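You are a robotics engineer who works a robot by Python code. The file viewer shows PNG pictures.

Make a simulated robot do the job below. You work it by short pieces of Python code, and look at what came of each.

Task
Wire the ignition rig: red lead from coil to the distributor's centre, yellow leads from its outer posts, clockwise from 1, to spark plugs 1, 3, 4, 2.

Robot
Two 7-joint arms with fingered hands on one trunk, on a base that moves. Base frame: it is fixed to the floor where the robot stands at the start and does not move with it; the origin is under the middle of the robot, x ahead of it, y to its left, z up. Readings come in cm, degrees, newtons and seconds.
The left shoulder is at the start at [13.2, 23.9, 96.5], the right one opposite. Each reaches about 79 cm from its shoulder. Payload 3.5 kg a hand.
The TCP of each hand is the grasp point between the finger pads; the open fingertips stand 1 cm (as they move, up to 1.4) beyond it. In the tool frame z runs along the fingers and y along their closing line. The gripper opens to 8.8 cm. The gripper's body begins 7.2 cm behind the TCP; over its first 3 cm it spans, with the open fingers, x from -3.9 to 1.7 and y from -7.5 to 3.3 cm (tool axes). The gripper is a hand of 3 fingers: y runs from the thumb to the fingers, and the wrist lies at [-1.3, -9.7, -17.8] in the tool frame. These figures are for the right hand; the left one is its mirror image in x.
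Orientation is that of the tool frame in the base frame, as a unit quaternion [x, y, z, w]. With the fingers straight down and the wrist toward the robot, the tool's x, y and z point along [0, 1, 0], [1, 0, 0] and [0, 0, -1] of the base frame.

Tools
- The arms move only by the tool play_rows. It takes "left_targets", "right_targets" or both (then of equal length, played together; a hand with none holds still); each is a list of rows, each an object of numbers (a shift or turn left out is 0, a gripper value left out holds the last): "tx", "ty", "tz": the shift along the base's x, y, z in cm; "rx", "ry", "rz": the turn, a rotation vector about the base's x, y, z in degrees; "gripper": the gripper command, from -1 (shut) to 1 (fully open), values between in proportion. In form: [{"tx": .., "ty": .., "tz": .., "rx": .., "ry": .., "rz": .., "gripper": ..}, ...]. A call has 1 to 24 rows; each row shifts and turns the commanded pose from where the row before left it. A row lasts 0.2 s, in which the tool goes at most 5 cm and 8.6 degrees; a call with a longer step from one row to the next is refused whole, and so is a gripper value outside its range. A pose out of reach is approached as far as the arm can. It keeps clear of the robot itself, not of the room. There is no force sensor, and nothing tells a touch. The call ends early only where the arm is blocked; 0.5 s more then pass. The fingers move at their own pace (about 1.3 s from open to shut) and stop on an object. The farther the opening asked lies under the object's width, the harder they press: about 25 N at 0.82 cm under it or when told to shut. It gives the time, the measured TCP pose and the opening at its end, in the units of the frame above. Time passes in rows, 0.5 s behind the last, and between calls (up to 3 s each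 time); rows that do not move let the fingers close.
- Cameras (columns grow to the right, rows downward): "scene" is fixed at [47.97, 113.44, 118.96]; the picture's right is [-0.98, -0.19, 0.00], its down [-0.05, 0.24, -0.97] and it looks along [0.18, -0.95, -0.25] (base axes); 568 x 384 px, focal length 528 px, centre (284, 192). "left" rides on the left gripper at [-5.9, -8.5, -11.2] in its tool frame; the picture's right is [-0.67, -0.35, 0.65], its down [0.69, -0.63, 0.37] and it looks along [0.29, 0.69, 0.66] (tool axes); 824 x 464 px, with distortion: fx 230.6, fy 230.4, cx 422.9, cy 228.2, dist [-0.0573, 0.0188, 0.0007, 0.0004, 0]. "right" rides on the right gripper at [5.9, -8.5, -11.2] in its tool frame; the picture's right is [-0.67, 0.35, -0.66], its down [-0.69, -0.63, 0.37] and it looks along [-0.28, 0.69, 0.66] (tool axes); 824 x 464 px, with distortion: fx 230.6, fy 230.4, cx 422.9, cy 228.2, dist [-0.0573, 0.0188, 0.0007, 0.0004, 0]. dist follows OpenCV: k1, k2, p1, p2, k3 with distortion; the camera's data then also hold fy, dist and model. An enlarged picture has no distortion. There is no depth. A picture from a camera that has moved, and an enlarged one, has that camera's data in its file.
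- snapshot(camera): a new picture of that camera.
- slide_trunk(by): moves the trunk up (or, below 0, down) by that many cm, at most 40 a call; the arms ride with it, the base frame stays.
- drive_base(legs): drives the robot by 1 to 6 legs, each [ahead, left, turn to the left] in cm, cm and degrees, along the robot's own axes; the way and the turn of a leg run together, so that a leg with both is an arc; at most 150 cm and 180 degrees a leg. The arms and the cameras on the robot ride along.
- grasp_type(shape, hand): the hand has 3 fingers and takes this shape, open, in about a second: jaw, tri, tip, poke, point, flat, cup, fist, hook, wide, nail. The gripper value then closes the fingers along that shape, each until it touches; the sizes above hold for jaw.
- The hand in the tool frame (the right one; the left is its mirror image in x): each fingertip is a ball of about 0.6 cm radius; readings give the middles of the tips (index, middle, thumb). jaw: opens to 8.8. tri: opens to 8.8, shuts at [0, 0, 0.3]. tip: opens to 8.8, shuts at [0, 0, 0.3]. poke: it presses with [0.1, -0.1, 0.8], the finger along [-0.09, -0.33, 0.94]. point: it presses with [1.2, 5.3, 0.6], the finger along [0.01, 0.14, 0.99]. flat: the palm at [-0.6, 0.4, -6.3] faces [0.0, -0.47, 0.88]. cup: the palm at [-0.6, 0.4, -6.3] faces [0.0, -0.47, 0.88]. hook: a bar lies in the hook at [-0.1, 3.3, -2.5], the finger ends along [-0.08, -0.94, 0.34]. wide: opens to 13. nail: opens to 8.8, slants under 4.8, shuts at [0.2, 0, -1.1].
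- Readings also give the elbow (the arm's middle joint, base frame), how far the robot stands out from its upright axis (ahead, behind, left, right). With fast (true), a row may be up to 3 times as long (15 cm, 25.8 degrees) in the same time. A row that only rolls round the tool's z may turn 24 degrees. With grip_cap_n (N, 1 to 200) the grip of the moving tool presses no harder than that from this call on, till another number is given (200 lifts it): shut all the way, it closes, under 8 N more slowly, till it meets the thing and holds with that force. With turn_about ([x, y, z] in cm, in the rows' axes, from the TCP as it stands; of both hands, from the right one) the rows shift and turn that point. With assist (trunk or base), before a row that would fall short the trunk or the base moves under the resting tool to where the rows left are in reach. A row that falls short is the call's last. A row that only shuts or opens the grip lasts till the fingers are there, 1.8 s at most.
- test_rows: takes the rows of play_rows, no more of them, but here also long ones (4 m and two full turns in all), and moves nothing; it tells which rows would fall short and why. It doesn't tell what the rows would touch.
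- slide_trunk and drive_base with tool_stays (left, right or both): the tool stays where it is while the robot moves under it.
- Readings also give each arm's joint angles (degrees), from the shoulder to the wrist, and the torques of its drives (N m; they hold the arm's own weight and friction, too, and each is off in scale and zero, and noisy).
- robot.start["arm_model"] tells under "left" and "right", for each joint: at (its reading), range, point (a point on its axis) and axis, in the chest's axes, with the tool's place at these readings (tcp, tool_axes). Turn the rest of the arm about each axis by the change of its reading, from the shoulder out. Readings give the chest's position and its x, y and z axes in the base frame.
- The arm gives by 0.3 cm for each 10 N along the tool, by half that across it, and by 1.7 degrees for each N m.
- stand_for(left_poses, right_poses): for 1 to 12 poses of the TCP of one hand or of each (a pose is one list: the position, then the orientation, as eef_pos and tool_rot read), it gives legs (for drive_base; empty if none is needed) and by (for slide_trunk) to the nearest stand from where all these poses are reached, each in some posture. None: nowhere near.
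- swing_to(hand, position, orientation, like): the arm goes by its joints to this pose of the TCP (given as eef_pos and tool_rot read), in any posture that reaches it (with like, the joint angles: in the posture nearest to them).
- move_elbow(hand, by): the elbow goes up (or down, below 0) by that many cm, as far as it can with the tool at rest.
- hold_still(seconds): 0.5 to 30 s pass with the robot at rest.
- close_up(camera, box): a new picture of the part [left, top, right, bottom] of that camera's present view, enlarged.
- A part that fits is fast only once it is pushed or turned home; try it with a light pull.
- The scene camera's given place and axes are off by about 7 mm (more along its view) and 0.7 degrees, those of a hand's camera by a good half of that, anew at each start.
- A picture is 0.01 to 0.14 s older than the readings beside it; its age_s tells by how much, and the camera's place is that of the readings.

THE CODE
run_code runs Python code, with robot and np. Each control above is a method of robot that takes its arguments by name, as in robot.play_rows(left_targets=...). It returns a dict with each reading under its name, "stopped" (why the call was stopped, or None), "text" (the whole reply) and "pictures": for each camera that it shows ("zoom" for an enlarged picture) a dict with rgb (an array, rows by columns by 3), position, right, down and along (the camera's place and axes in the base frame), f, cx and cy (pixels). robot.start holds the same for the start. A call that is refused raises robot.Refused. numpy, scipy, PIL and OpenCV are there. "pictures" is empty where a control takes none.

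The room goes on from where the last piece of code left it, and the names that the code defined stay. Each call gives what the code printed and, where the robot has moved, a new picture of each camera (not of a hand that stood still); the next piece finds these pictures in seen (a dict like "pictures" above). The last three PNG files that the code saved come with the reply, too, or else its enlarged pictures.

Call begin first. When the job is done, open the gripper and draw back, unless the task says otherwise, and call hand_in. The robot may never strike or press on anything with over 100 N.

Request:
begin()

```text
The code runs in /workdir/runs/start0.
time_s: 0.0
left_eef_pos: [38.27, 31.04, 113.84]
left_tool_rot: [0.707, 0.708, 0.0, 0.0]
left_gripper_width: 8.77
left_shape: jaw
left_fingertips: [[-0.56, 4.88, 0.23], [0.97, 5.06, 0.23], [0.0, -4.95, 0.19]]
left_joint angles: [40.8, 119.3, 41.9, 107.6, 163.3, -129.7, 90.4]
left_joint torques: [2.3, 5.84, 4.11, -2.35, -0.21, 0.0, 0.0]
left_elbow: [15.76, 49.42, 112.57]
right_eef_pos: [43.19, -9.99, 109.79]
right_tool_rot: [0.707, 0.707, -0.001, 0.0]
right_gripper_width: 8.76
right_shape: jaw
right_fingertips: [[0.55, 4.93, 0.17], [-0.92, 5.07, 0.3], [0.04, -5.0, 0.13]]
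right_joint angles: [151.9, 69.5, -70.5, 116.1, -119.1, 124.8, -142.2]
right_joint torques: [8.03, -0.36, 3.21, -2.68, -0.37, -0.21, 0.1]
right_elbow: [31.07, -38.55, 118.67]
trunk travel left (down, up): [-7.5, 38.0]
robot x, y, heading: [0.01, 0.05, -0.2]
stands out: [49.5, 24.5, 56.7, 45.0]
chest position: [8.36, 0.14, 97.82]
chest axes: [[0.929, -0.0002, -0.37], [0.0, 1.0, -0.0005], [0.37, 0.0004, 0.929]]
at 0 s; pictures: scene, right, left
```

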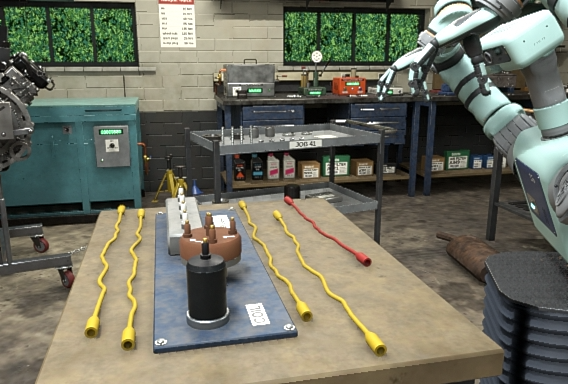

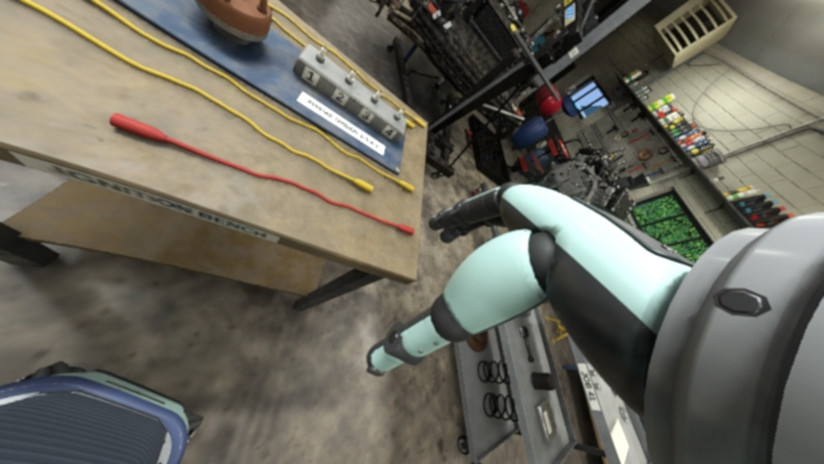

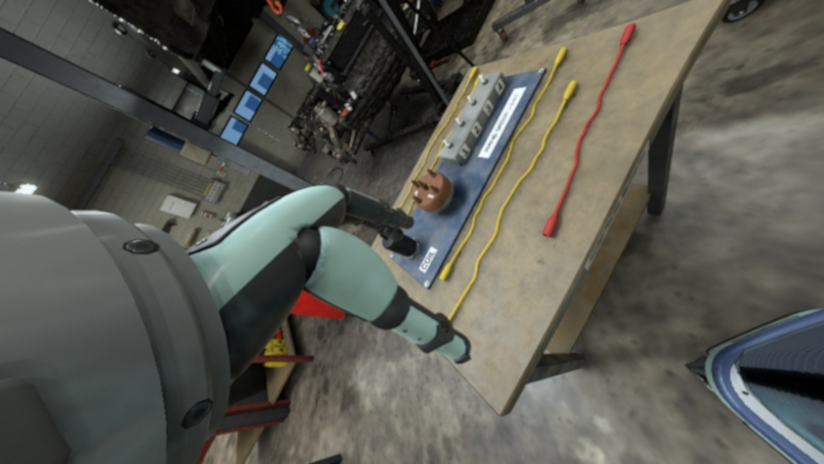

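```python
from PIL import Image
import cv2
print(robot.start.keys())
print(robot.start['arm_model'])
for k,v in robot.start['pictures'].items():
    print(k,{a:b for a,b in v.items() if a!='rgb'})
r=robot.close_up(camera='scene',box=[140,180,290,290])
print(r['text'])
z=r['pictures']['zoom']; print({a:b for a,b in z.items() if a!='rgb'}, z['rgb'].shape)
Image.fromarray(z['rgb']).save('a.png')
r=robot.close_up(camera='scene',box=[60,180,400,380])
Image.fromarray(r['pictures']['zoom']['rgb']).save('b.png')
r=robot.close_up(camera='left',box=[370,50,570,290])
Image.fromarray(r['pictures']['zoom']['rgb']).save('c.png')
```

```text
dict_keys(['stopped', 'text', 'time_s', 'left_eef_pos', 'left_tool_rot', 'left_gripper_width', 'left_shape', 'left_fingertips', 'left_joint angles', 'left_joint torques', 'left_elbow', 'right_eef_pos', 'right_tool_rot', 'right_gripper_width', 'right_shape', 'right_fingertips', 'right_joint angles', 'right_joint torques', 'right_elbow', 'trunk travel left (down, up)', 'robot x, y, heading', 'stands out', 'chest position', 'chest axes', 'pictures', 'arm_model'])
{'left': {'at': [40.82, 119.27, 41.91, 107.58, 163.34, -129.68, 90.44], 'range': [[-66.0, 170.0], [-23.0, 147.0], [-147.0, 147.0], [2.0, 144.0], [-164.0, 164.0], [-164.0, 164.0], [-172.0, 172.0]], 'point': [[3.76, 17.25, 0.04], [5.06, 23.85, 0.51], [3.81, 31.86, 4.49], [1.29, 49.34, 16.36], [2.58, 45.27, 24.95], [5.88, 32.21, 38.96], [10.59, 32.21, 36.11]], 'axis': [[0.0008, -0.9552, -0.2959], [0.7555, -0.1933, 0.626], [0.138, -0.8871, -0.4404], [0.9813, 0.1828, -0.0608], [-0.1698, 0.6719, -0.7209], [-0.8764, 0.0062, -0.4815], [-0.8554, -0.0006, 0.518]], 'slides': [False, False, False, False, False, False, False], 'tcp': [21.48, 30.95, 26.05], 'tool_axes': [[-0.0006, 1.0, 0.0002], [0.9285, 0.0005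, 0.3714], [0.3714, 0.0004, -0.9285]]}, 'right': {'at': [151.94, 69.47, -70.45, 116.12, -119.1, 124.8, -142.19], 'range': [[-66.0, 170.0], [-23.0, 147.0], [-147.0, 147.0], [2.0, 144.0], [-164.0, 164.0], [-164.0, 164.0], [-172.0, 172.0]], 'point': [[3.76, -17.35, 0.03], [4.69, -22.98, 3.61], [7.28, -28.37, 10.38], [13.47, -38.65, 27.95], [13.57, -30.29, 32.65], [12.06, -11.37, 36.86], [16.76, -11.37, 34.0]], 'axis': [[-0.0005, -0.9555, 0.2951], [0.8835, -0.1386, -0.4475], [0.2862, -0.5964, 0.7499], [-0.9566, -0.1339, 0.2587], [-0.0777, 0.9732, 0.2165], [0.1517, 0.6847, -0.7129], [0.8549, 0.0009, -0.5188]], 'slides': [False, False, False, False, False, False, False], 'tcp': [27.65, -10.09, 23.93], 'tool_axes': [[-0.0008, 1.0, 0.0005], [0.9288, 0.0005, 0.3705], [0.3705, 0.0008, -0.9288]]}}
scene {'position': array([ 47.97, 113.44, 118.96]), 'right': array([-0.9827, -0.1853,  0.    ]), 'down': array([-0.0457,  0.2426, -0.9691]), 'along': array([ 0.1796, -0.9523, -0.2468]), 'f': 527.5, 'cx': 284.0, 'cy': 192.0, 'age_s': 0.026}
right {'position': array([ 34.57,  -4.21, 121.1 ]), 'right': array([ 0.3512, -0.6693,  0.6547]), 'down': array([-0.6296, -0.6863, -0.3639]), 'along': array([ 0.693 , -0.2844, -0.6625]), 'f': 230.6, 'cx': 422.9, 'cy': 228.2, 'fy': 230.4, 'dist': array([-0.0573,  0.0188,  0.0007,  0.0004,  0.    ]), 'model': 'radial', 'age_s': 0.021}
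left {'position': array([ 29.7 ,  25.14, 125.26]), 'right': array([-0.3475, -0.6704, -0.6556]), 'down': array([-0.6304,  0.6846, -0.3659]), 'along': array([ 0.6941,  0.2861, -0.6606]), 'f': 230.6, 'cx': 422.9, 'cy': 228.2, 'fy': 230.4, 'dist': array([-0.0573,  0.0188,  0.0007,  0.0004,  0.    ]), 'model': 'radial', 'age_s': 0.039}
3.49 times; it has an f, cx and cy of its own
{'position': array([ 47.97, 113.44, 118.96]), 'right': array([-0.9827, -0.1853,  0.    ]), 'down': array([-0.0457,  0.2426, -0.9691]), 'along': array([ 0.1796, -0.9523, -0.2468]), 'f': 1841.5, 'cx': 524.9, 'cy': 41.9, 'age_s': 0.026} (384, 568, 3)
at 0 s; pictures: a.png, b.png, c.png
```

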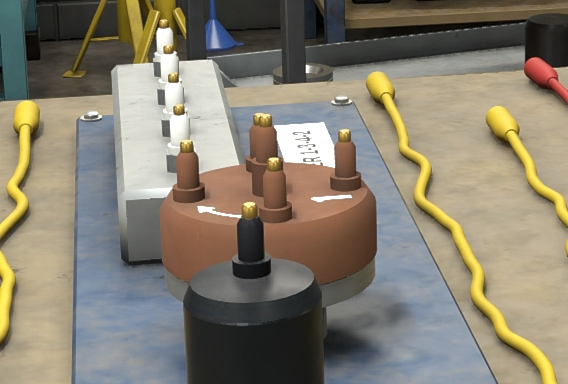

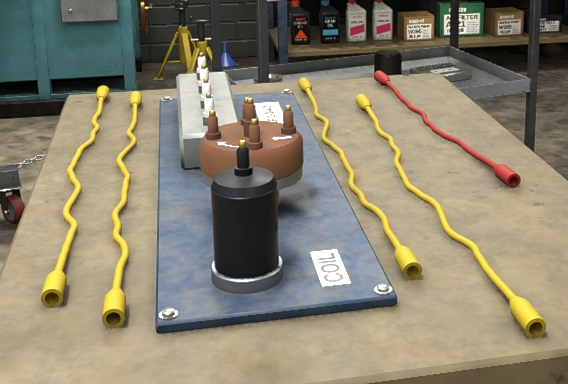

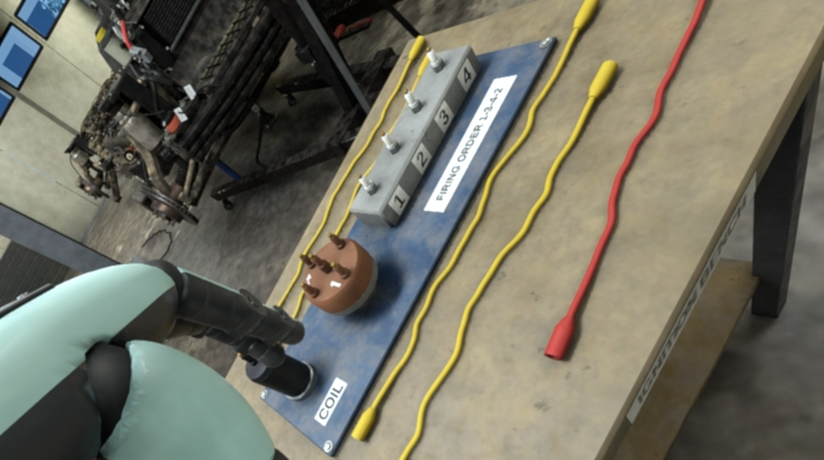

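```python
import time
from scipy.spatial.transform import Rotation as Rot, Slerp
from scipy.optimize import least_squares
np.set_printoptions(precision=2, suppress=True, linewidth=150)
def KD(p):
    K=np.array([[p['f'],0,p['cx']],[0,p.get('fy',p['f']),p['cy']],[0,0,1.]])
    d=np.array(p['dist'],float) if 'dist' in p and p['dist'] is not None else np.zeros(5)
    return K,d
def CR(p):
    M=np.array([p['right'],p['down'],p['along']],float).T
    U,_,V=np.linalg.svd(M); return U@V
def ray(p,uv):
    K,d=KD(p)
    n=cv2.undistortPointsIter(np.array([[uv]],float),K,d,None,None,(3,50,1e-9))[0,0]
    v=CR(p)@np.array([n[0],n[1],1.]); return np.array(p['position'],float),v/np.linalg.norm(v)
def proj(p,X):
    K,d=KD(p); X=np.atleast_2d(np.array(X,float))
    Xc=(X-p['position'])@CR(p)
    return cv2.projectPoints(Xc,np.zeros(3),np.zeros(3),K,d)[0][:,0].squeeze()
def onz(p,uv,z):
    o,v=ray(p,uv); return o+v*(z-o[2])/v[2]
def tri(obs):
    A=np.zeros((3,3));b=np.zeros(3);rs=[ray(p,uv) for p,uv in obs]
    for o,v in rs:
        P=np.eye(3)-np.outer(v,v);A+=P;b+=P@o
    X=np.linalg.solve(A,b)
    return X,np.array([np.linalg.norm(np.cross(X-o,v)) for o,v in rs])
S0=robot.start['pictures']
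zs=robot.close_up(camera='scene',box=[140,180,290,290])['pictures']['zoom']
zb=robot.close_up(camera='scene',box=[60,180,400,380])['pictures']['zoom']
zl=robot.close_up(camera='left',box=[370,50,570,290])['pictures']['zoom']
print('plug1',tri([(zs,(179,108)),(zl,(362,180)),(S0['right'],(323,49))]))
print('plug4',tri([(zs,(165,22)),(zl,(430,53))]))
print('post near',tri([(zs,(345,133)),(zl,(333,264))]))
print('bolt nr',tri([(zs,(342,99)),(zl,(546,42))]))
print('bolt nl',tri([(zb,(383,288)),(zl,(329,446))]))
print('red L',tri([(zb,(513,180)),(zl,(553,356)),(S0['right'],(112,120))]))
print('red R',tri([(zb,(378,74)),(S0['left'],(633,24)),(S0['right'],(414,231))]))
```

```text
plug1 (array([83.89, 22.65, 90.34]), array([0.57, 0.09, 0.48]))
plug4 (array([92.25,  3.85, 90.56]), array([0.24, 0.24]))
post near (array([71.95, 32.5 , 93.08]), array([0.01, 0.01]))
bolt nr (array([83.49, -5.96, 83.24]), array([0.04, 0.04]))
bolt nl (array([59.25, 49.3 , 83.39]), array([0.1, 0.1]))
red L (array([49.27, 22.77, 83.01]), array([0.5 , 0.33, 0.82]))
red R (array([ 72.21, -19.12,  82.74]), array([0.19, 0.12, 0.3 ]))
at 0 s; pictures: 005_zoom.png, 006_zoom.png, 007_zoom.png
```

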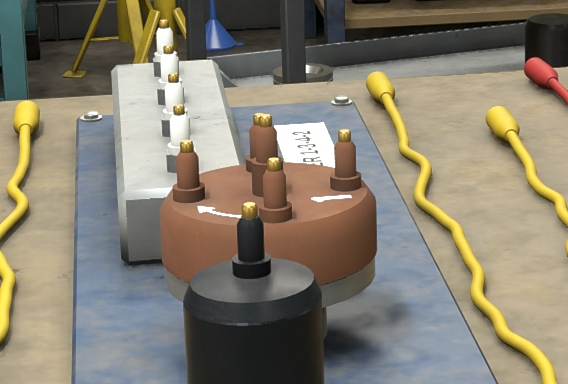

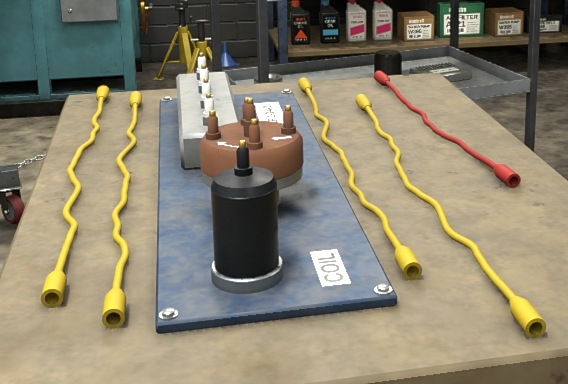

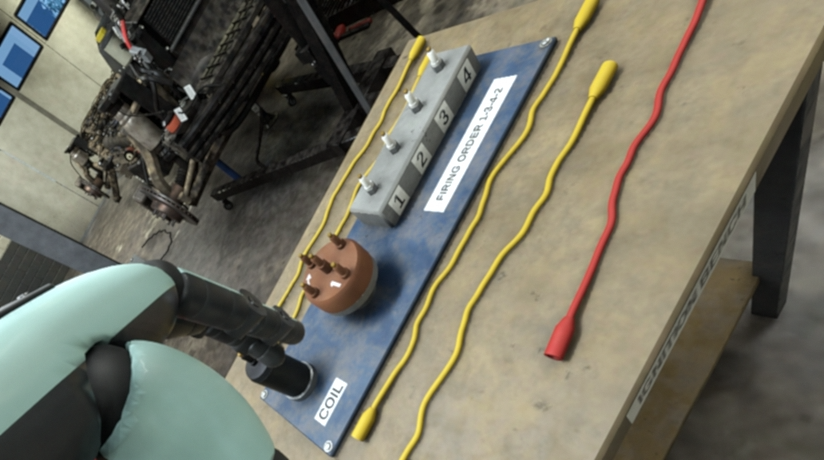

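```python
def ortho(p,z,xr,yr,s=8,R=None,O=None,grid=10):
    # image: up = +x, left = +y
    xs=np.arange(xr[1],xr[0],-1/s); ys=np.arange(yr[1],yr[0],-1/s)
    Y,X=np.meshgrid(ys,xs)
    P=np.stack([X,Y,np.full_like(X,z)],-1).reshape(-1,3)
    if R is not None: P=P@R.T+O
    Xc=(P-p['position'])@CR(p)
    K,d=KD(p)
    zz=np.maximum(Xc[:,2],1e-3); a=Xc[:,0]/zz; b=Xc[:,1]/zz; r2=a*a+b*b
    k=1+d[0]*r2+d[1]*r2*r2
    u=K[0,0]*(a*k+2*d[2]*a*b+d[3]*(r2+2*a*a))+K[0,2]; v=K[1,1]*(b*k+d[2]*(r2+2*b*b)+2*d[3]*a*b)+K[1,2]
    bad=(Xc[:,2]<1)|(r2>6); u[bad]=-10; v[bad]=-10
    im=cv2.remap(np.ascontiguousarray(p['rgb']),u.reshape(X.shape).astype(np.float32),v.reshape(X.shape).astype(np.float32),cv2.INTER_CUBIC)
    if grid:
        ov=im.copy()
        for x in np.arange(np.ceil(xr[0]/grid)*grid,xr[1],grid):
            r=int(round((xr[1]-x)*s)); cv2.line(ov,(0,r),(im.shape[1],r),(0,255,255),1); cv2.putText(im,'%g'%x,(2,r-2),0,0.4,(255,255,255),1); cv2.putText(ov,'%g'%x,(2,r-2),0,0.4,(255,255,255),1)
        for y in np.arange(np.ceil(yr[0]/grid)*grid,yr[1],grid):
            c=int(round((yr[1]-y)*s)); cv2.line(ov,(c,0),(c,im.shape[0]),(0,255,255),1); cv2.putText(im,'%g'%y,(c+2,12),0,0.4,(255,255,255),1); cv2.putText(ov,'%g'%y,(c+2,12),0,0.4,(255,255,255),1)
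        im=cv2.addWeighted(im,0.7,ov,0.3,0)
    return im
def save(im,n): Image.fromarray(im).save(n)
save(ortho(S0['scene'],82,(20,125),(-40,85)),'a.png')
save(ortho(S0['left'],82,(20,125),(-40,85)),'b.png')
save(ortho(S0['right'],82,(20,125),(-40,85)),'c.png')
```

```text
at 0 s; pictures: a.png, b.png, c.png
```

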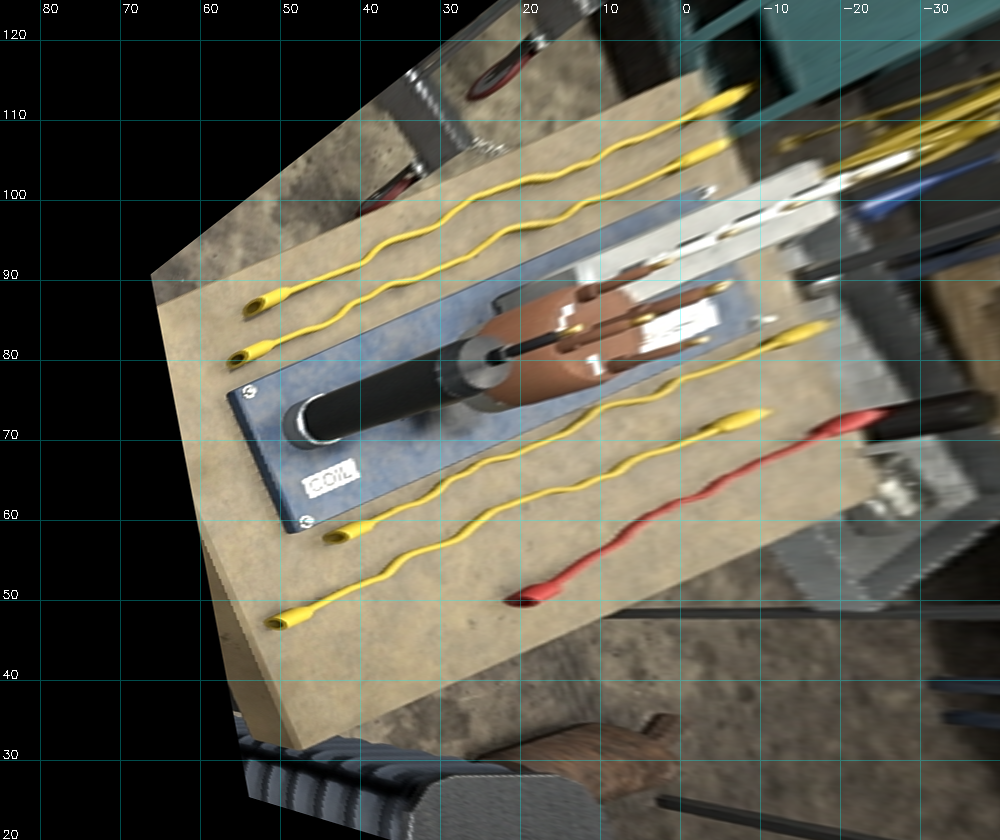

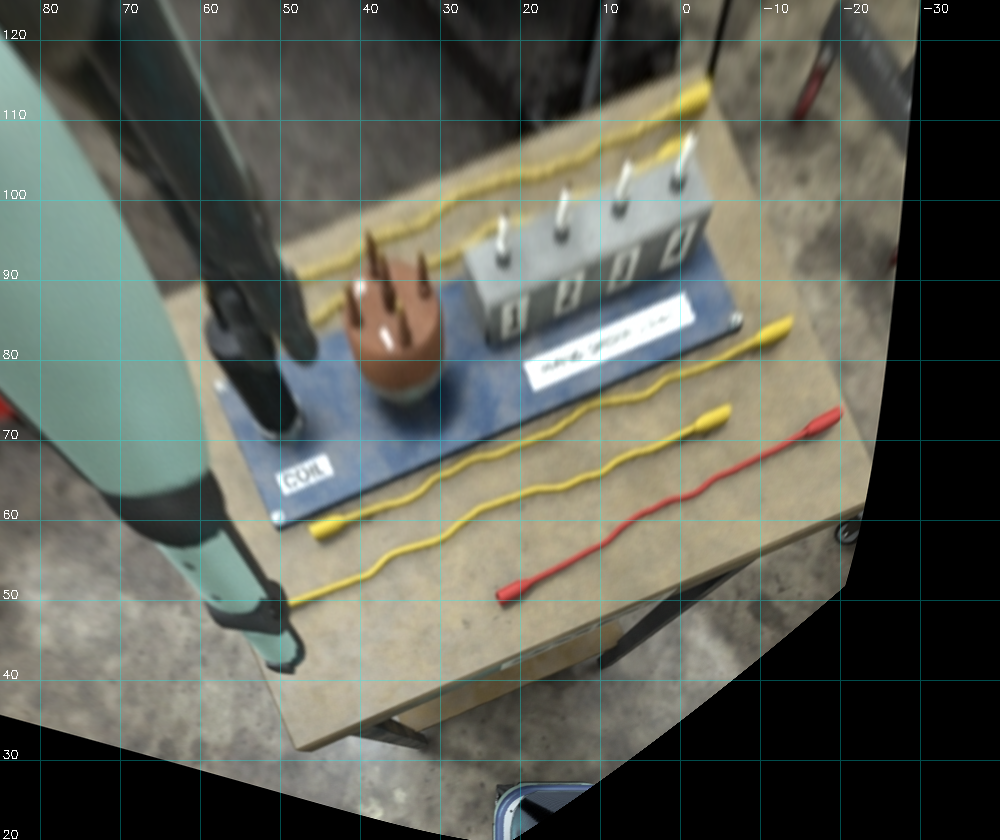

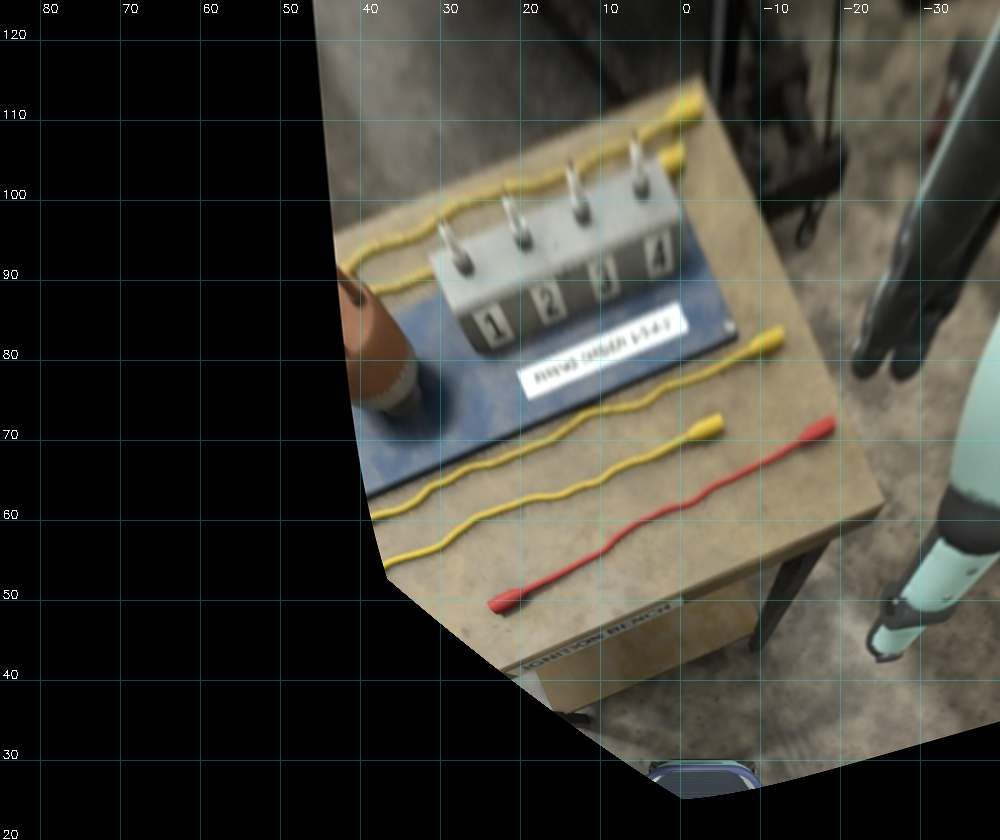

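```python
ST={}
def upd(r):
    for k,v in r.items():
        if k not in('pictures','text'): ST[k]=v
    return r
upd(robot.start)
def show(r=None,keys=('stopped','robot x, y, heading','chest position','chest axes','trunk travel left (down, up)','stands out','left_eef_pos','right_eef_pos','left_joint angles','right_joint angles','left_elbow','right_elbow')):
    for k in keys: print(k,ST.get(k))
r=upd(robot.slide_trunk(by=10)); show()
r=upd(robot.slide_trunk(by=10)); show()
r=upd(robot.drive_base(legs=[[0,0,23]])); print(r['text'])
```

```text
stopped None
robot x, y, heading [0.01, 0.05, -0.2]
chest position [3.34, 0.16, 109.37]
chest axes [[0.9783, -0.0001, -0.2071], [0.0, 1.0, -0.0005], [0.2071, 0.0005, 0.9783]]
trunk travel left (down, up) [-17.5, 28.0]
stands out [49.7, 23.0, 53.3, 44.3]
left_eef_pos [38.48, 31.16, 123.79]
right_eef_pos [43.29, -10.0, 119.58]
left_joint angles [39.7, 134.5, 11.4, 107.8, 154.1, -93.3, 60.3]
right_joint angles [140.6, 67.5, -78.3, 112.8, -115.8, 111.1, -139.6]
left_elbow [6.01, 45.33, 129.95]
right_elbow [26.62, -38.66, 131.16]
stopped None
robot x, y, heading [0.01, 0.05, -0.2]
chest position [-0.2, 0.0, 120.0]
chest axes [[0.9961, 0.0, -0.0887], [0.0, 1.0, -0.0004], [0.0887, 0.0004, 0.9961]]
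trunk travel left (down, up) [-27.5, 18.0]
stands out [49.6, 23.0, 50.4, 43.9]
left_eef_pos [38.32, 31.1, 133.79]
right_eef_pos [43.13, -10.04, 129.69]
left_joint angles [21.0, 140.4, 13.4, 103.5, 154.2, -81.1, 50.1]
right_joint angles [132.8, 64.4, -82.2, 108.1, -114.8, 103.9, -139.8]
left_elbow [2.81, 42.89, 143.34]
right_elbow [23.44, -37.74, 142.14]
time_s: 5.1
left_eef_pos: [22.92, 43.49, 133.92]
left_tool_rot: [0.553, 0.833, -0.001, 0.002]
left_gripper_width: 8.77
left_shape: jaw
left_fingertips: [[-0.56, 4.88, 0.23], [0.97, 5.06, 0.23], [0.0, -4.95, 0.19]]
left_joint angles: [21.2, 140.4, 13.4, 103.5, 154.2, -81.1, 50.2]
left_joint torques: [2.98, 4.79, 4.91, -3.62, -0.03, 0.16, -0.02]
left_elbow: [-14.28, 40.44, 143.39]
right_eef_pos: [43.61, 7.6, 129.73]
right_tool_rot: [0.551, 0.834, -0.003, 0.0]
right_gripper_width: 8.77
right_shape: jaw
right_fingertips: [[0.55, 4.93, 0.17], [-0.92, 5.07, 0.3], [0.04, -5.0, 0.13]]
right_joint angles: [132.9, 64.3, -82.3, 107.7, -114.4, 104.2, -140.3]
right_joint torques: [9.49, 1.6, 4.19, -2.38, -0.33, -0.2, 0.12]
right_elbow: [36.24, -25.53, 142.06]
trunk travel left (down, up): [-27.4, 18.0]
robot x, y, heading: [-0.01, -0.09, 22.8]
stands out: [49.5, 26.4, 50.5, 43.8]
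chest position: [-0.32, 0.04, 119.88]
chest axes: [[0.9172, 0.3885, -0.088], [-0.39, 0.9208, -0.0007], [0.0808, 0.0349, 0.9961]]
at 5 s; pictures: scene, right, left
```

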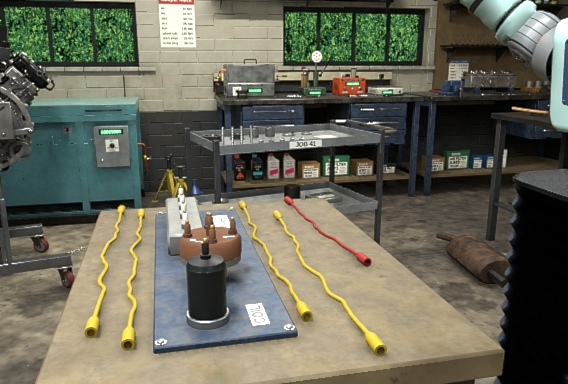

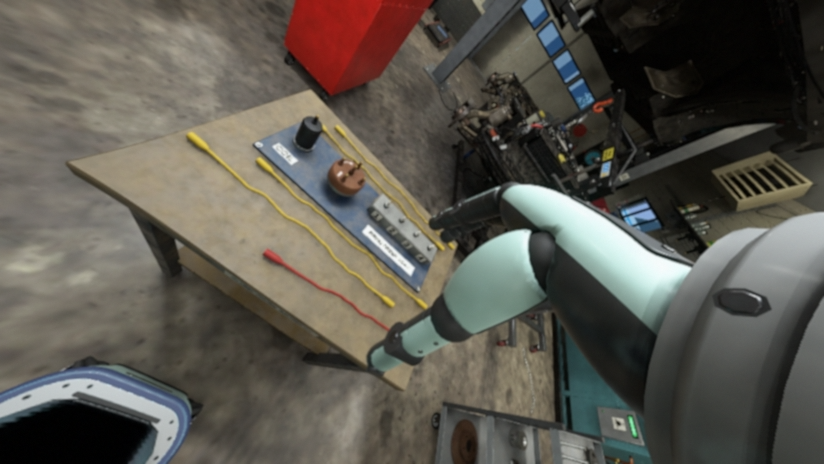

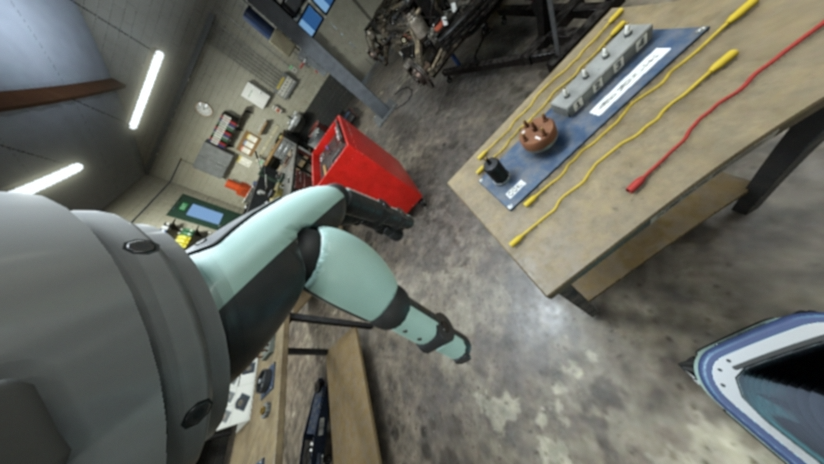

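```python
AM=robot.start['arm_model']
def rodr(a,t):
    K=np.array([[0,-a[2],a[1]],[a[2],0,-a[0]],[-a[1],a[0],0]]); return np.eye(3)+np.sin(t)*K+(1-np.cos(t))*K@K
def orth(M):
    U,_,V=np.linalg.svd(np.array(M,float)); return U@V
MOD={}
for h in('left','right'):
    m=AM[h]; ax=np.array(m['axis']); ax/=np.linalg.norm(ax,axis=1)[:,None]
    MOD[h]=dict(at=np.array(m['at']),rng=np.array(m['range']),pt=np.array(m['point']),ax=ax,tcp=np.array(m['tcp']),R=orth(np.array(m['tool_axes']).T))
def fk(h,q,chest=None):
    m=MOD[h]
    if chest is None: chest=(np.array(ST['chest position']),orth(np.array(ST['chest axes']).T))
    t,R=chest[0].copy(),chest[1].copy(); pts=[];axs=[]
    for i in range(7):
        pts.append(R@m['pt'][i]+t); axs.append(R@m['ax'][i])
        Ri=rodr(m['ax'][i],np.radians(q[i]-m['at'][i]))
        t=t+R@(m['pt'][i]-Ri@m['pt'][i]); R=R@Ri
    return R@m['tcp']+t,R@m['R'],np.array(pts),np.array(axs)
for h in('left','right'):
    p,R,pts,axs=fk(h,ST[h+'_joint angles'])
    print(p,ST[h+'_eef_pos'],Rot.from_matrix(R).as_quat(),ST[h+'_tool_rot'],pts[3],ST[h+'_elbow'])
    print('pts in tool',(pts-p)@R); print('axes in tool',axs@R)
    print('angles between axes',[round(np.degrees(np.arccos(axs[i]@axs[i+1])),1) for i in range(6)], np.linalg.norm(np.diff(pts,axis=0),axis=1))
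    print(np.linalg.norm(pts[1]-pts[3]),np.linalg.norm(pts[5]-pts[3]))
save(ortho(seen['right'],0,(-60,200),(-120,140),s=3.5,grid=20),'a.png')
save(ortho(seen['left'],0,(-60,200),(-120,140),s=3.5,grid=20),'b.png')
```

```text
[ 22.73  43.38 134.06] [22.92, 43.49, 133.92] [0.55 0.83 0.   0.  ] [0.553, 0.833, -0.001, 0.002] [-14.25  40.49 143.36] [-14.28, 40.44, 143.39]
pts in tool [[-13.61 -34.45  14.37]
 [ -6.91 -33.72  14.28]
 [ -1.08 -34.9    7.49]
 [ 11.73 -35.13  -9.5 ]
 [  9.49 -26.84 -13.77]
 [  1.27  -9.69 -17.78]
 [  1.27  -6.37 -13.38]]
axes in tool [[-0.95 -0.03  0.3 ]
 [-0.11  0.96 -0.26]
 [-0.65  0.13  0.75]
 [ 0.71  0.46  0.53]
 [ 0.42 -0.88  0.21]
 [-0.55 -0.83  0.  ]
 [ 0.   -0.6  -0.8 ]]
angles between axes [np.float64(90.0), np.float64(90.0), np.float64(90.0), np.float64(90.0), np.float64(60.0), np.float64(60.0)] [ 6.74  9.03 21.28  9.59 19.44  5.51]
30.251652557799137 28.727422949918072
[ 43.3    7.57 129.83] [43.61, 7.6, 129.73] [ 0.55  0.83 -0.    0.  ] [0.551, 0.834, -0.003, 0.0] [ 36.02 -25.48 142.08] [36.24, -25.53, 142.06]
pts in tool [[ -7.2  -39.34  10.33]
 [-12.96 -37.62   7.28]
 [-18.07 -32.64   1.75]
 [-27.62 -19.64 -12.13]
 [-19.75 -15.15 -15.29]
 [ -1.26  -9.69 -17.79]
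 [ -1.27  -6.38 -13.39]]
axes in tool [[-0.96  0.02 -0.29]
 [-0.21  0.62  0.76]
 [-0.57  0.55 -0.61]
 [ 0.11 -0.69 -0.72]
 [ 0.95  0.28 -0.13]
 [ 0.67 -0.14  0.73]
 [-0.    0.6   0.8 ]]
angles between axes [np.float64(90.0), np.float64(90.0), np.float64(90.0), np.float64(90.0), np.float64(60.0), np.float64(60.0)] [ 6.74  9.03 21.28  9.59 19.44  5.5 ]
30.25028239269427 28.732811315640376
at 5 s; pictures: a.png, b.png
```

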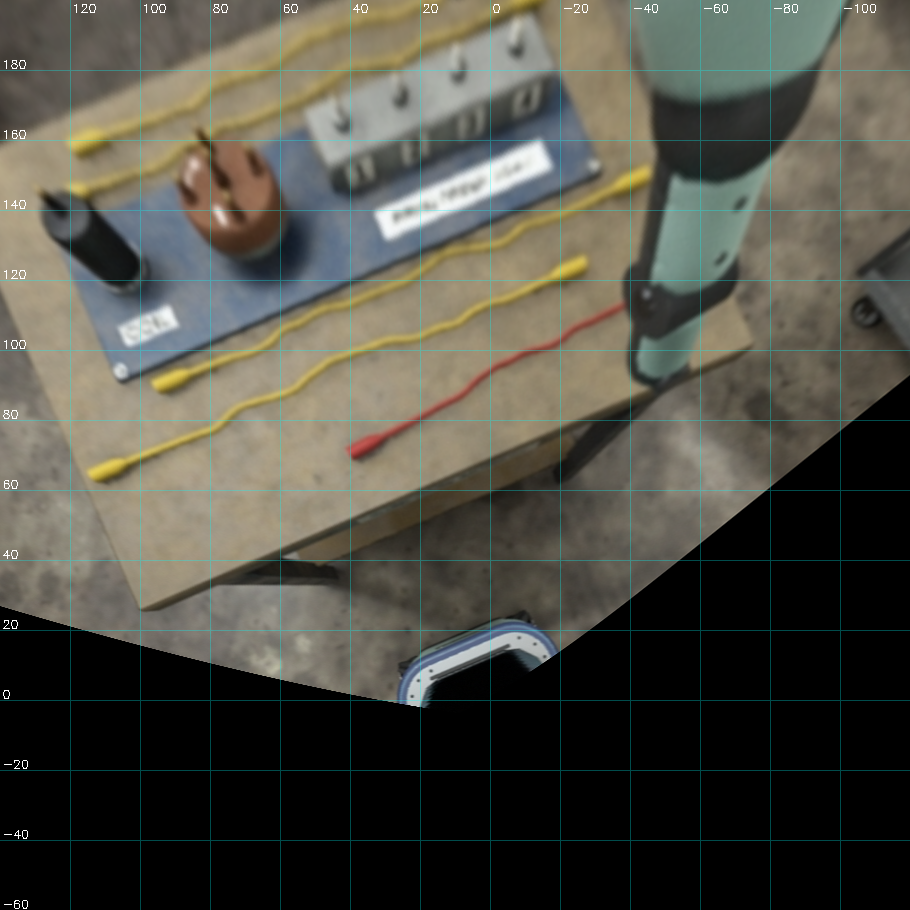

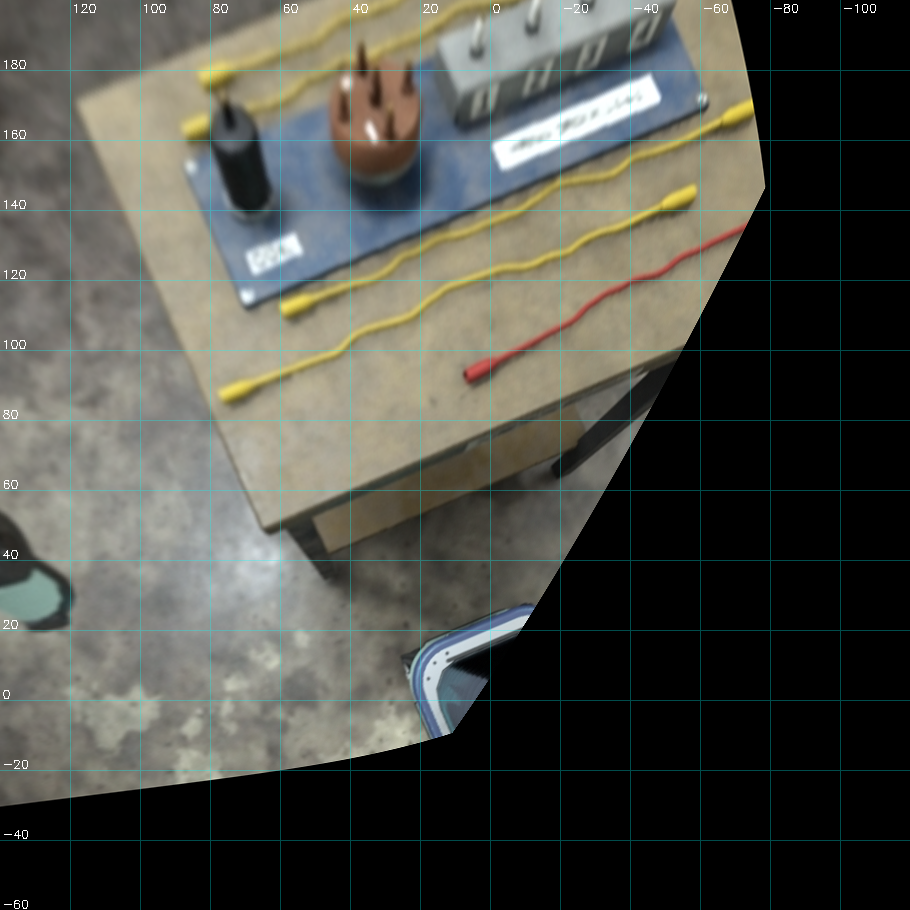

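```python
TH=np.radians(23.5); RT=rodr([0,0,1],TH)   # table frame -> base
def W(p): return RT@np.array(p,float)
def Tb(p): return np.array(p,float)@RT
O0=np.zeros(3)
a=ortho(seen['right'],0,(-20,300),(-160,160),s=2.5,grid=20,R=RT,O=O0)
b=ortho(seen['left'],0,(-20,300),(-160,160),s=2.5,grid=20,R=RT,O=O0)
save(np.hstack([b,a]),'a.png')
a=ortho(S0['right'],0,(-20,300),(-160,160),s=2.5,grid=20,R=RT,O=O0)
b=ortho(S0['scene'],0,(-20,300),(-160,160),s=2.5,grid=20,R=RT,O=O0)
save(np.hstack([b,a]),'b.png')
r=robot.close_up(camera='scene',box=[160,205,255,270]); zs2=r['pictures']['zoom']; save(cv2.resize(zs2['rgb'],None,fx=2,fy=2,interpolation=cv2.INTER_CUBIC),'c.png')
```

```text
at 5 s; pictures: a.png, b.png, c.png
```

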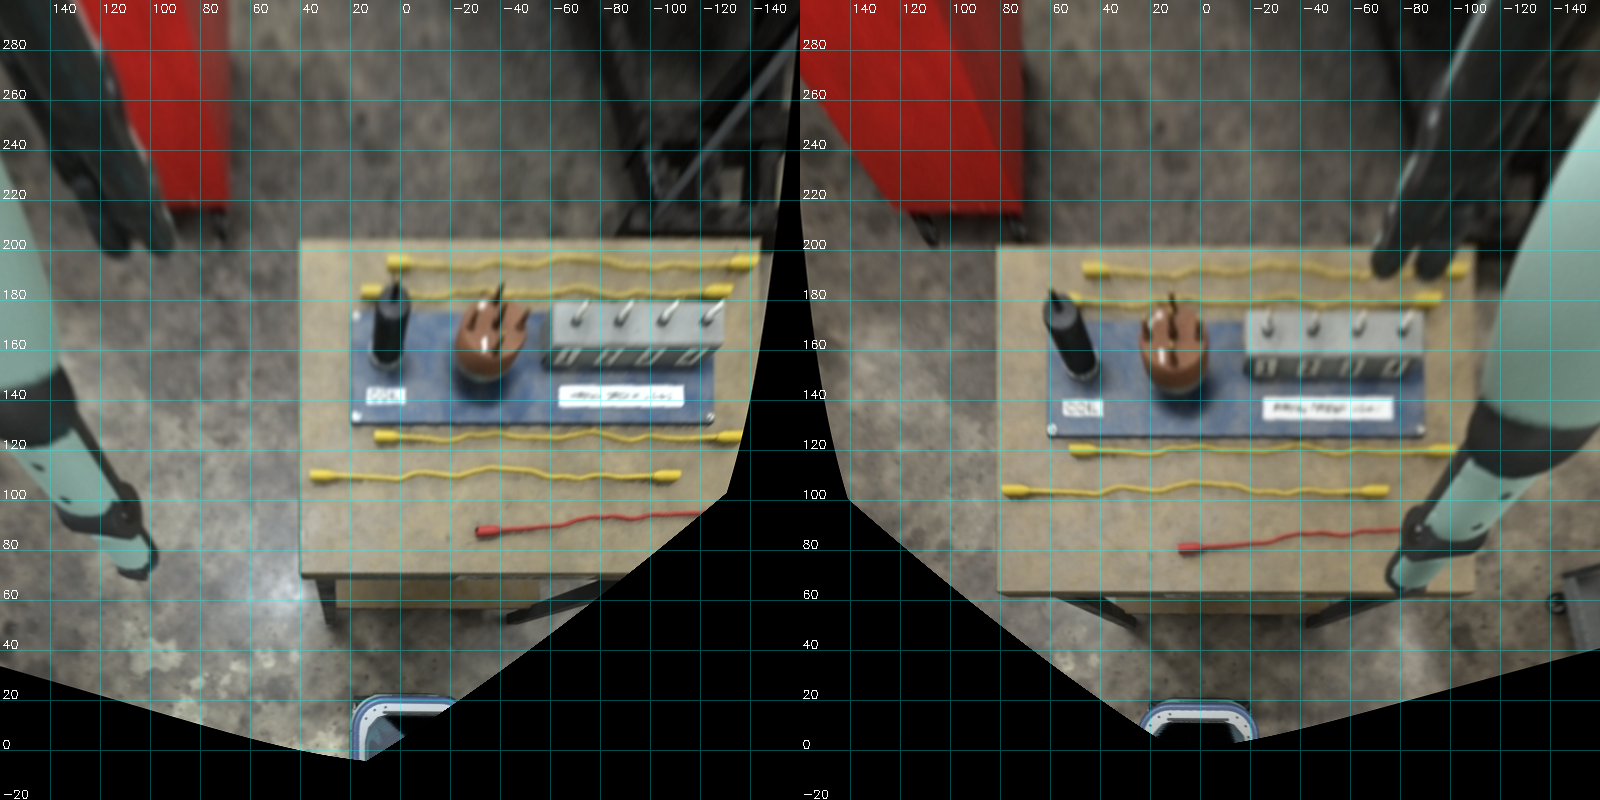

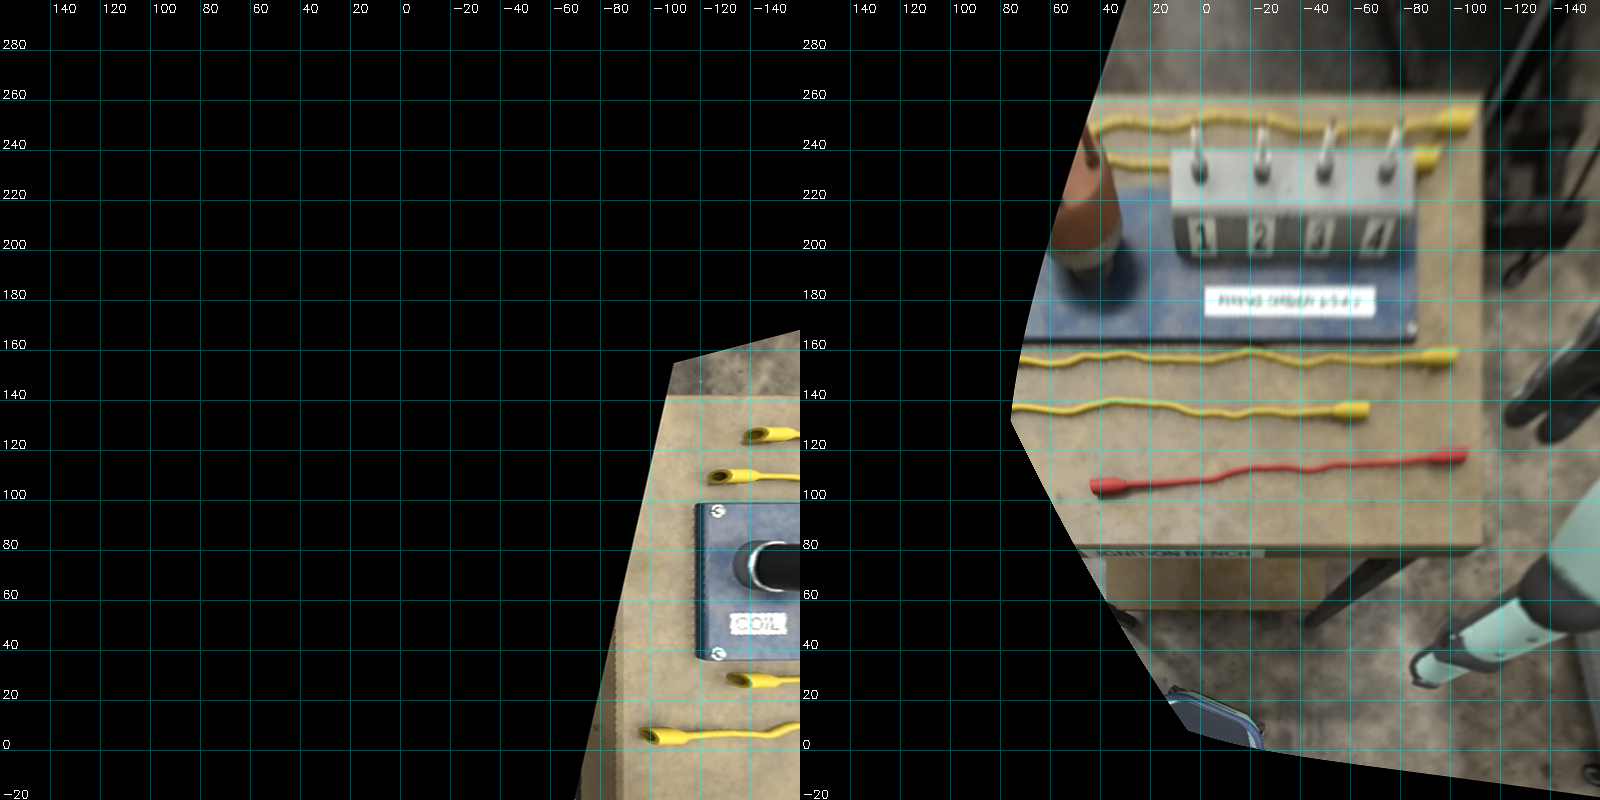

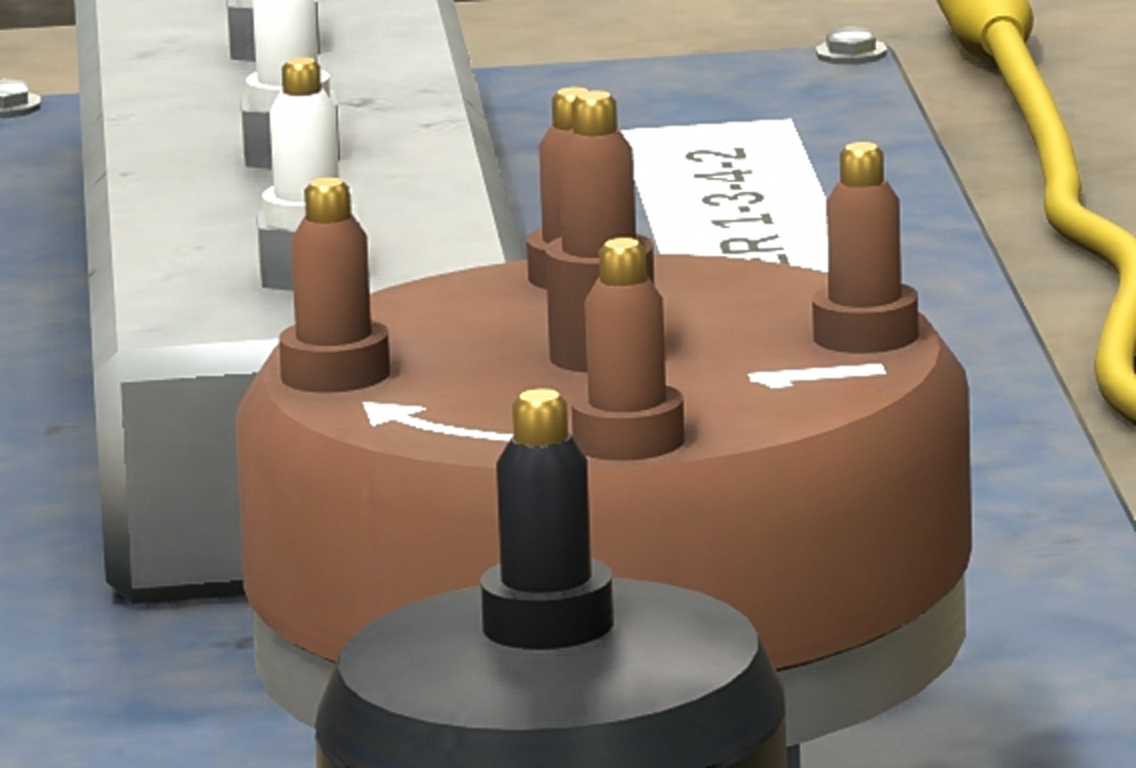

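```python
def pose(h):
    return np.array(ST[h+'_eef_pos'],float),Rot.from_quat(ST[h+'_tool_rot']).as_matrix()
def rv(R): return Rot.from_matrix(R).as_rotvec()
def ik(h,p,R,q0,chest=None,iters=60,w=0.0,qref=None):
    q=np.array(q0,float); rng=MOD[h]['rng']
    for it in range(iters):
        pp,RR,pts,axs=fk(h,q,chest)
        e=np.r_[p-pp,20*rv(R@RR.T)]
        J=np.vstack([np.cross(axs,pp-pts).T,20*axs.T])
        Ji=J.T@np.linalg.inv(J@J.T+0.5*np.eye(6))
        dq=np.degrees(Ji@e)
        if w>0:
            mid=rng.mean(1); half=(rng[:,1]-rng[:,0])/2; x=(q-mid)/half
            g=-x**5*half
            dq+=(np.eye(7)-np.linalg.pinv(J)@J)@g*w*(it<iters-8)
        m=np.abs(dq).max()
        if m>20: dq*=20/m
        q=np.clip(q+dq,rng[:,0]+1,rng[:,1]-1)
        if np.linalg.norm(e)<0.02 and w==0: break
    pp,RR,pts,axs=fk(h,q,chest)
    return q,np.linalg.norm(np.r_[p-pp,20*rv(R@RR.T)]),pts
def margin(h,q): rng=MOD[h]['rng']; return np.minimum(q-rng[:,0],rng[:,1]-q).min()
def iks(h,p,R,chest=None,n=30,seed=0,w=0.0):
    g=np.random.default_rng(seed); rng=MOD[h]['rng']; out=[]
    for i in range(n):
        q,e,pts=ik(h,p,R,g.uniform(rng[:,0],rng[:,1]),chest,w=w)
        if e<0.1: out.append((margin(h,q),q,pts))
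    return sorted(out,key=lambda x:-x[0])
def chest_at(u,v,z,head=0):
    zz=[97.82,109.37,120]; x=np.interp(z,zz,[8.36,3.34,-0.2]); pit=np.interp(z,zz,[21.7,11.95,5.09])
    Rh=RT@rodr([0,0,1],np.radians(head))
    return W([u,v,0])+Rh@np.array([x,0,z]),Rh@rodr([0,1,0],np.radians(pit))
RD=np.array([[0,1,0],[1,0,0],[0,0,-1.]]).T   # fingers down in table frame
def Rx(d): return rodr([1,0,0],np.radians(d))
def Ry(d): return rodr([0,1,0],np.radians(d))
def Rz(d): return rodr([0,0,1],np.radians(d))
ch=chest_at(21,-5,108)
for h,s in(('left',1),('right',-1)):
  for nm,p,R in[('down',[66,s*25,83],RD),('ins',[83,s*10,93],Rz(s*30)@Rx(-s*65)@RD)]:
    print(h,nm,R[:,2])
    for m,q,pts in iks(h,W(p),RT@R,ch,n=16,w=0.3)[:6]: print('  ',round(m),q.round(),Tb(pts[3]).round())
```

```text
left down [ 0.  0. -1.]
   11 [ 24.  79. -20. 133.  69. -83.  82.] [ 37.  48. 101.]
   10 [ 34.  88. -33. 134.  66. -74.  87.] [ 38.  48. 106.]
   9 [  61.   95.  -66.  135. -155.   64. -120.] [ 40.  47. 111.]
   9 [  61.   95.  -67.  135. -155.   64. -120.] [ 40.  47. 111.]
   9 [  62.   95.  -67.  135. -155.   64. -120.] [ 40.  47. 111.]
   9 [  64.   96.  -69.  135. -155.   63. -120.] [ 40.  47. 112.]
left ins [ 0.45 -0.78 -0.42]
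   31 [ 36.  17.   2. 113.  45. -75.  93.] [44. 25. 82.]
   31 [ 36.  14.   4. 113.  45. -76.  91.] [44. 24. 81.]
   31 [ 36.  14.   4. 113.  45. -76.  91.] [44. 24. 81.]
   23 [ 114.   68. -124.  114.   -2.  -47. -143.] [ 53.  37. 118.]
   23 [ 114.   68. -124.  114.   -2.  -47. -143.] [ 53.  37. 118.]
   23 [ 114.   68. -124.  114.   -2.  -47. -143.] [ 53.  37. 118.]
right down [ 0.  0. -1.]
   9 [  26.   -6.    5.  135.   47. -141.   52.] [ 38. -25.  78.]
   7 [  54.   69.  -50.  137.   69. -100.  108.] [ 47. -53. 100.]
right ins [ 0.45  0.78 -0.42]
   28 [ 40.   5.  -8. 110.  29. -76.  99.] [ 46. -29.  81.]
   28 [ 40.   5.  -8. 110.  29. -76.  99.] [ 46. -29.  81.]
   28 [ 40.   5.  -7. 110.  29. -76.  99.] [ 46. -29.  81.]
   24 [ 118.   51. -123.  112.   15.  -59. -140.] [ 58. -39. 119.]
   24 [ 118.   51. -123.  112.   15.  -59. -140.] [ 58. -39. 119.]
   24 [ 118.   51. -123.  112.   15.  -59. -140.] [ 58. -39. 119.]
at 5 s; pictures: none, as the robot has not moved
```

```python
def quat(R): return Rot.from_matrix(R).as_quat().tolist()
for h,s in(('left',1),('right',-1)):
    p=W([50,s*26,120]); R=RT@Rx(-s*20)@Ry(-15)@RD
    q,e,pts=ik(h,p,R,[45,55,-30,105,55,-85,90])
    print(h,q.round(),e,Tb(pts[3]))
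    try:
        r=upd(robot.swing_to(hand=h,position=p.tolist(),orientation=quat(R),like=q.tolist()))
        print(r['stopped'],ST[h+'_joint angles'],ST[h+'_eef_pos'],p)
    except robot.Refused as ex: print('refused',ex)
show()
```

```text
left [ 50.  76. -11. 120.  95. -90.  86.] 1.1489439127556554e-06 [ 19.53  50.53 118.62]
None [58.5, 88.7, -26.1, 120.3, 95.8, -74.5, 84.6] [35.54, 43.83, 119.81] [ 35.49  43.78 120.  ]
right [ 52.  75. -12. 119.  96. -91.  86.] 9.015945156697297e-07 [ 19.71 -50.35 118.18]
None [60.0, 86.5, -26.6, 119.7, 95.4, -75.5, 84.5] [56.55, -3.93, 119.8] [ 56.22  -3.91 120.  ]
stopped None
robot x, y, heading [-0.01, -0.09, 22.7]
chest position [0.06, 0.04, 119.22]
chest axes [[0.9167, 0.3881, -0.0951], [-0.3899, 0.9209, 0.0], [0.0876, 0.0371, 0.9955]]
trunk travel left (down, up) [-27.0, 18.5]
stands out [56.4, 26.4, 58.3, 58.1]
left_eef_pos [35.72, 43.91, 119.87]
right_eef_pos [56.55, -3.93, 119.8]
left_joint angles [59.2, 89.2, -26.5, 120.3, 96.0, -74.0, 84.5]
right_joint angles [60.0, 86.5, -26.6, 119.7, 95.4, -75.5, 84.5]
left_elbow [-4.98, 53.91, 124.17]
right_elbow [36.01, -40.45, 123.48]
at 11 s; pictures: scene, right, left
```

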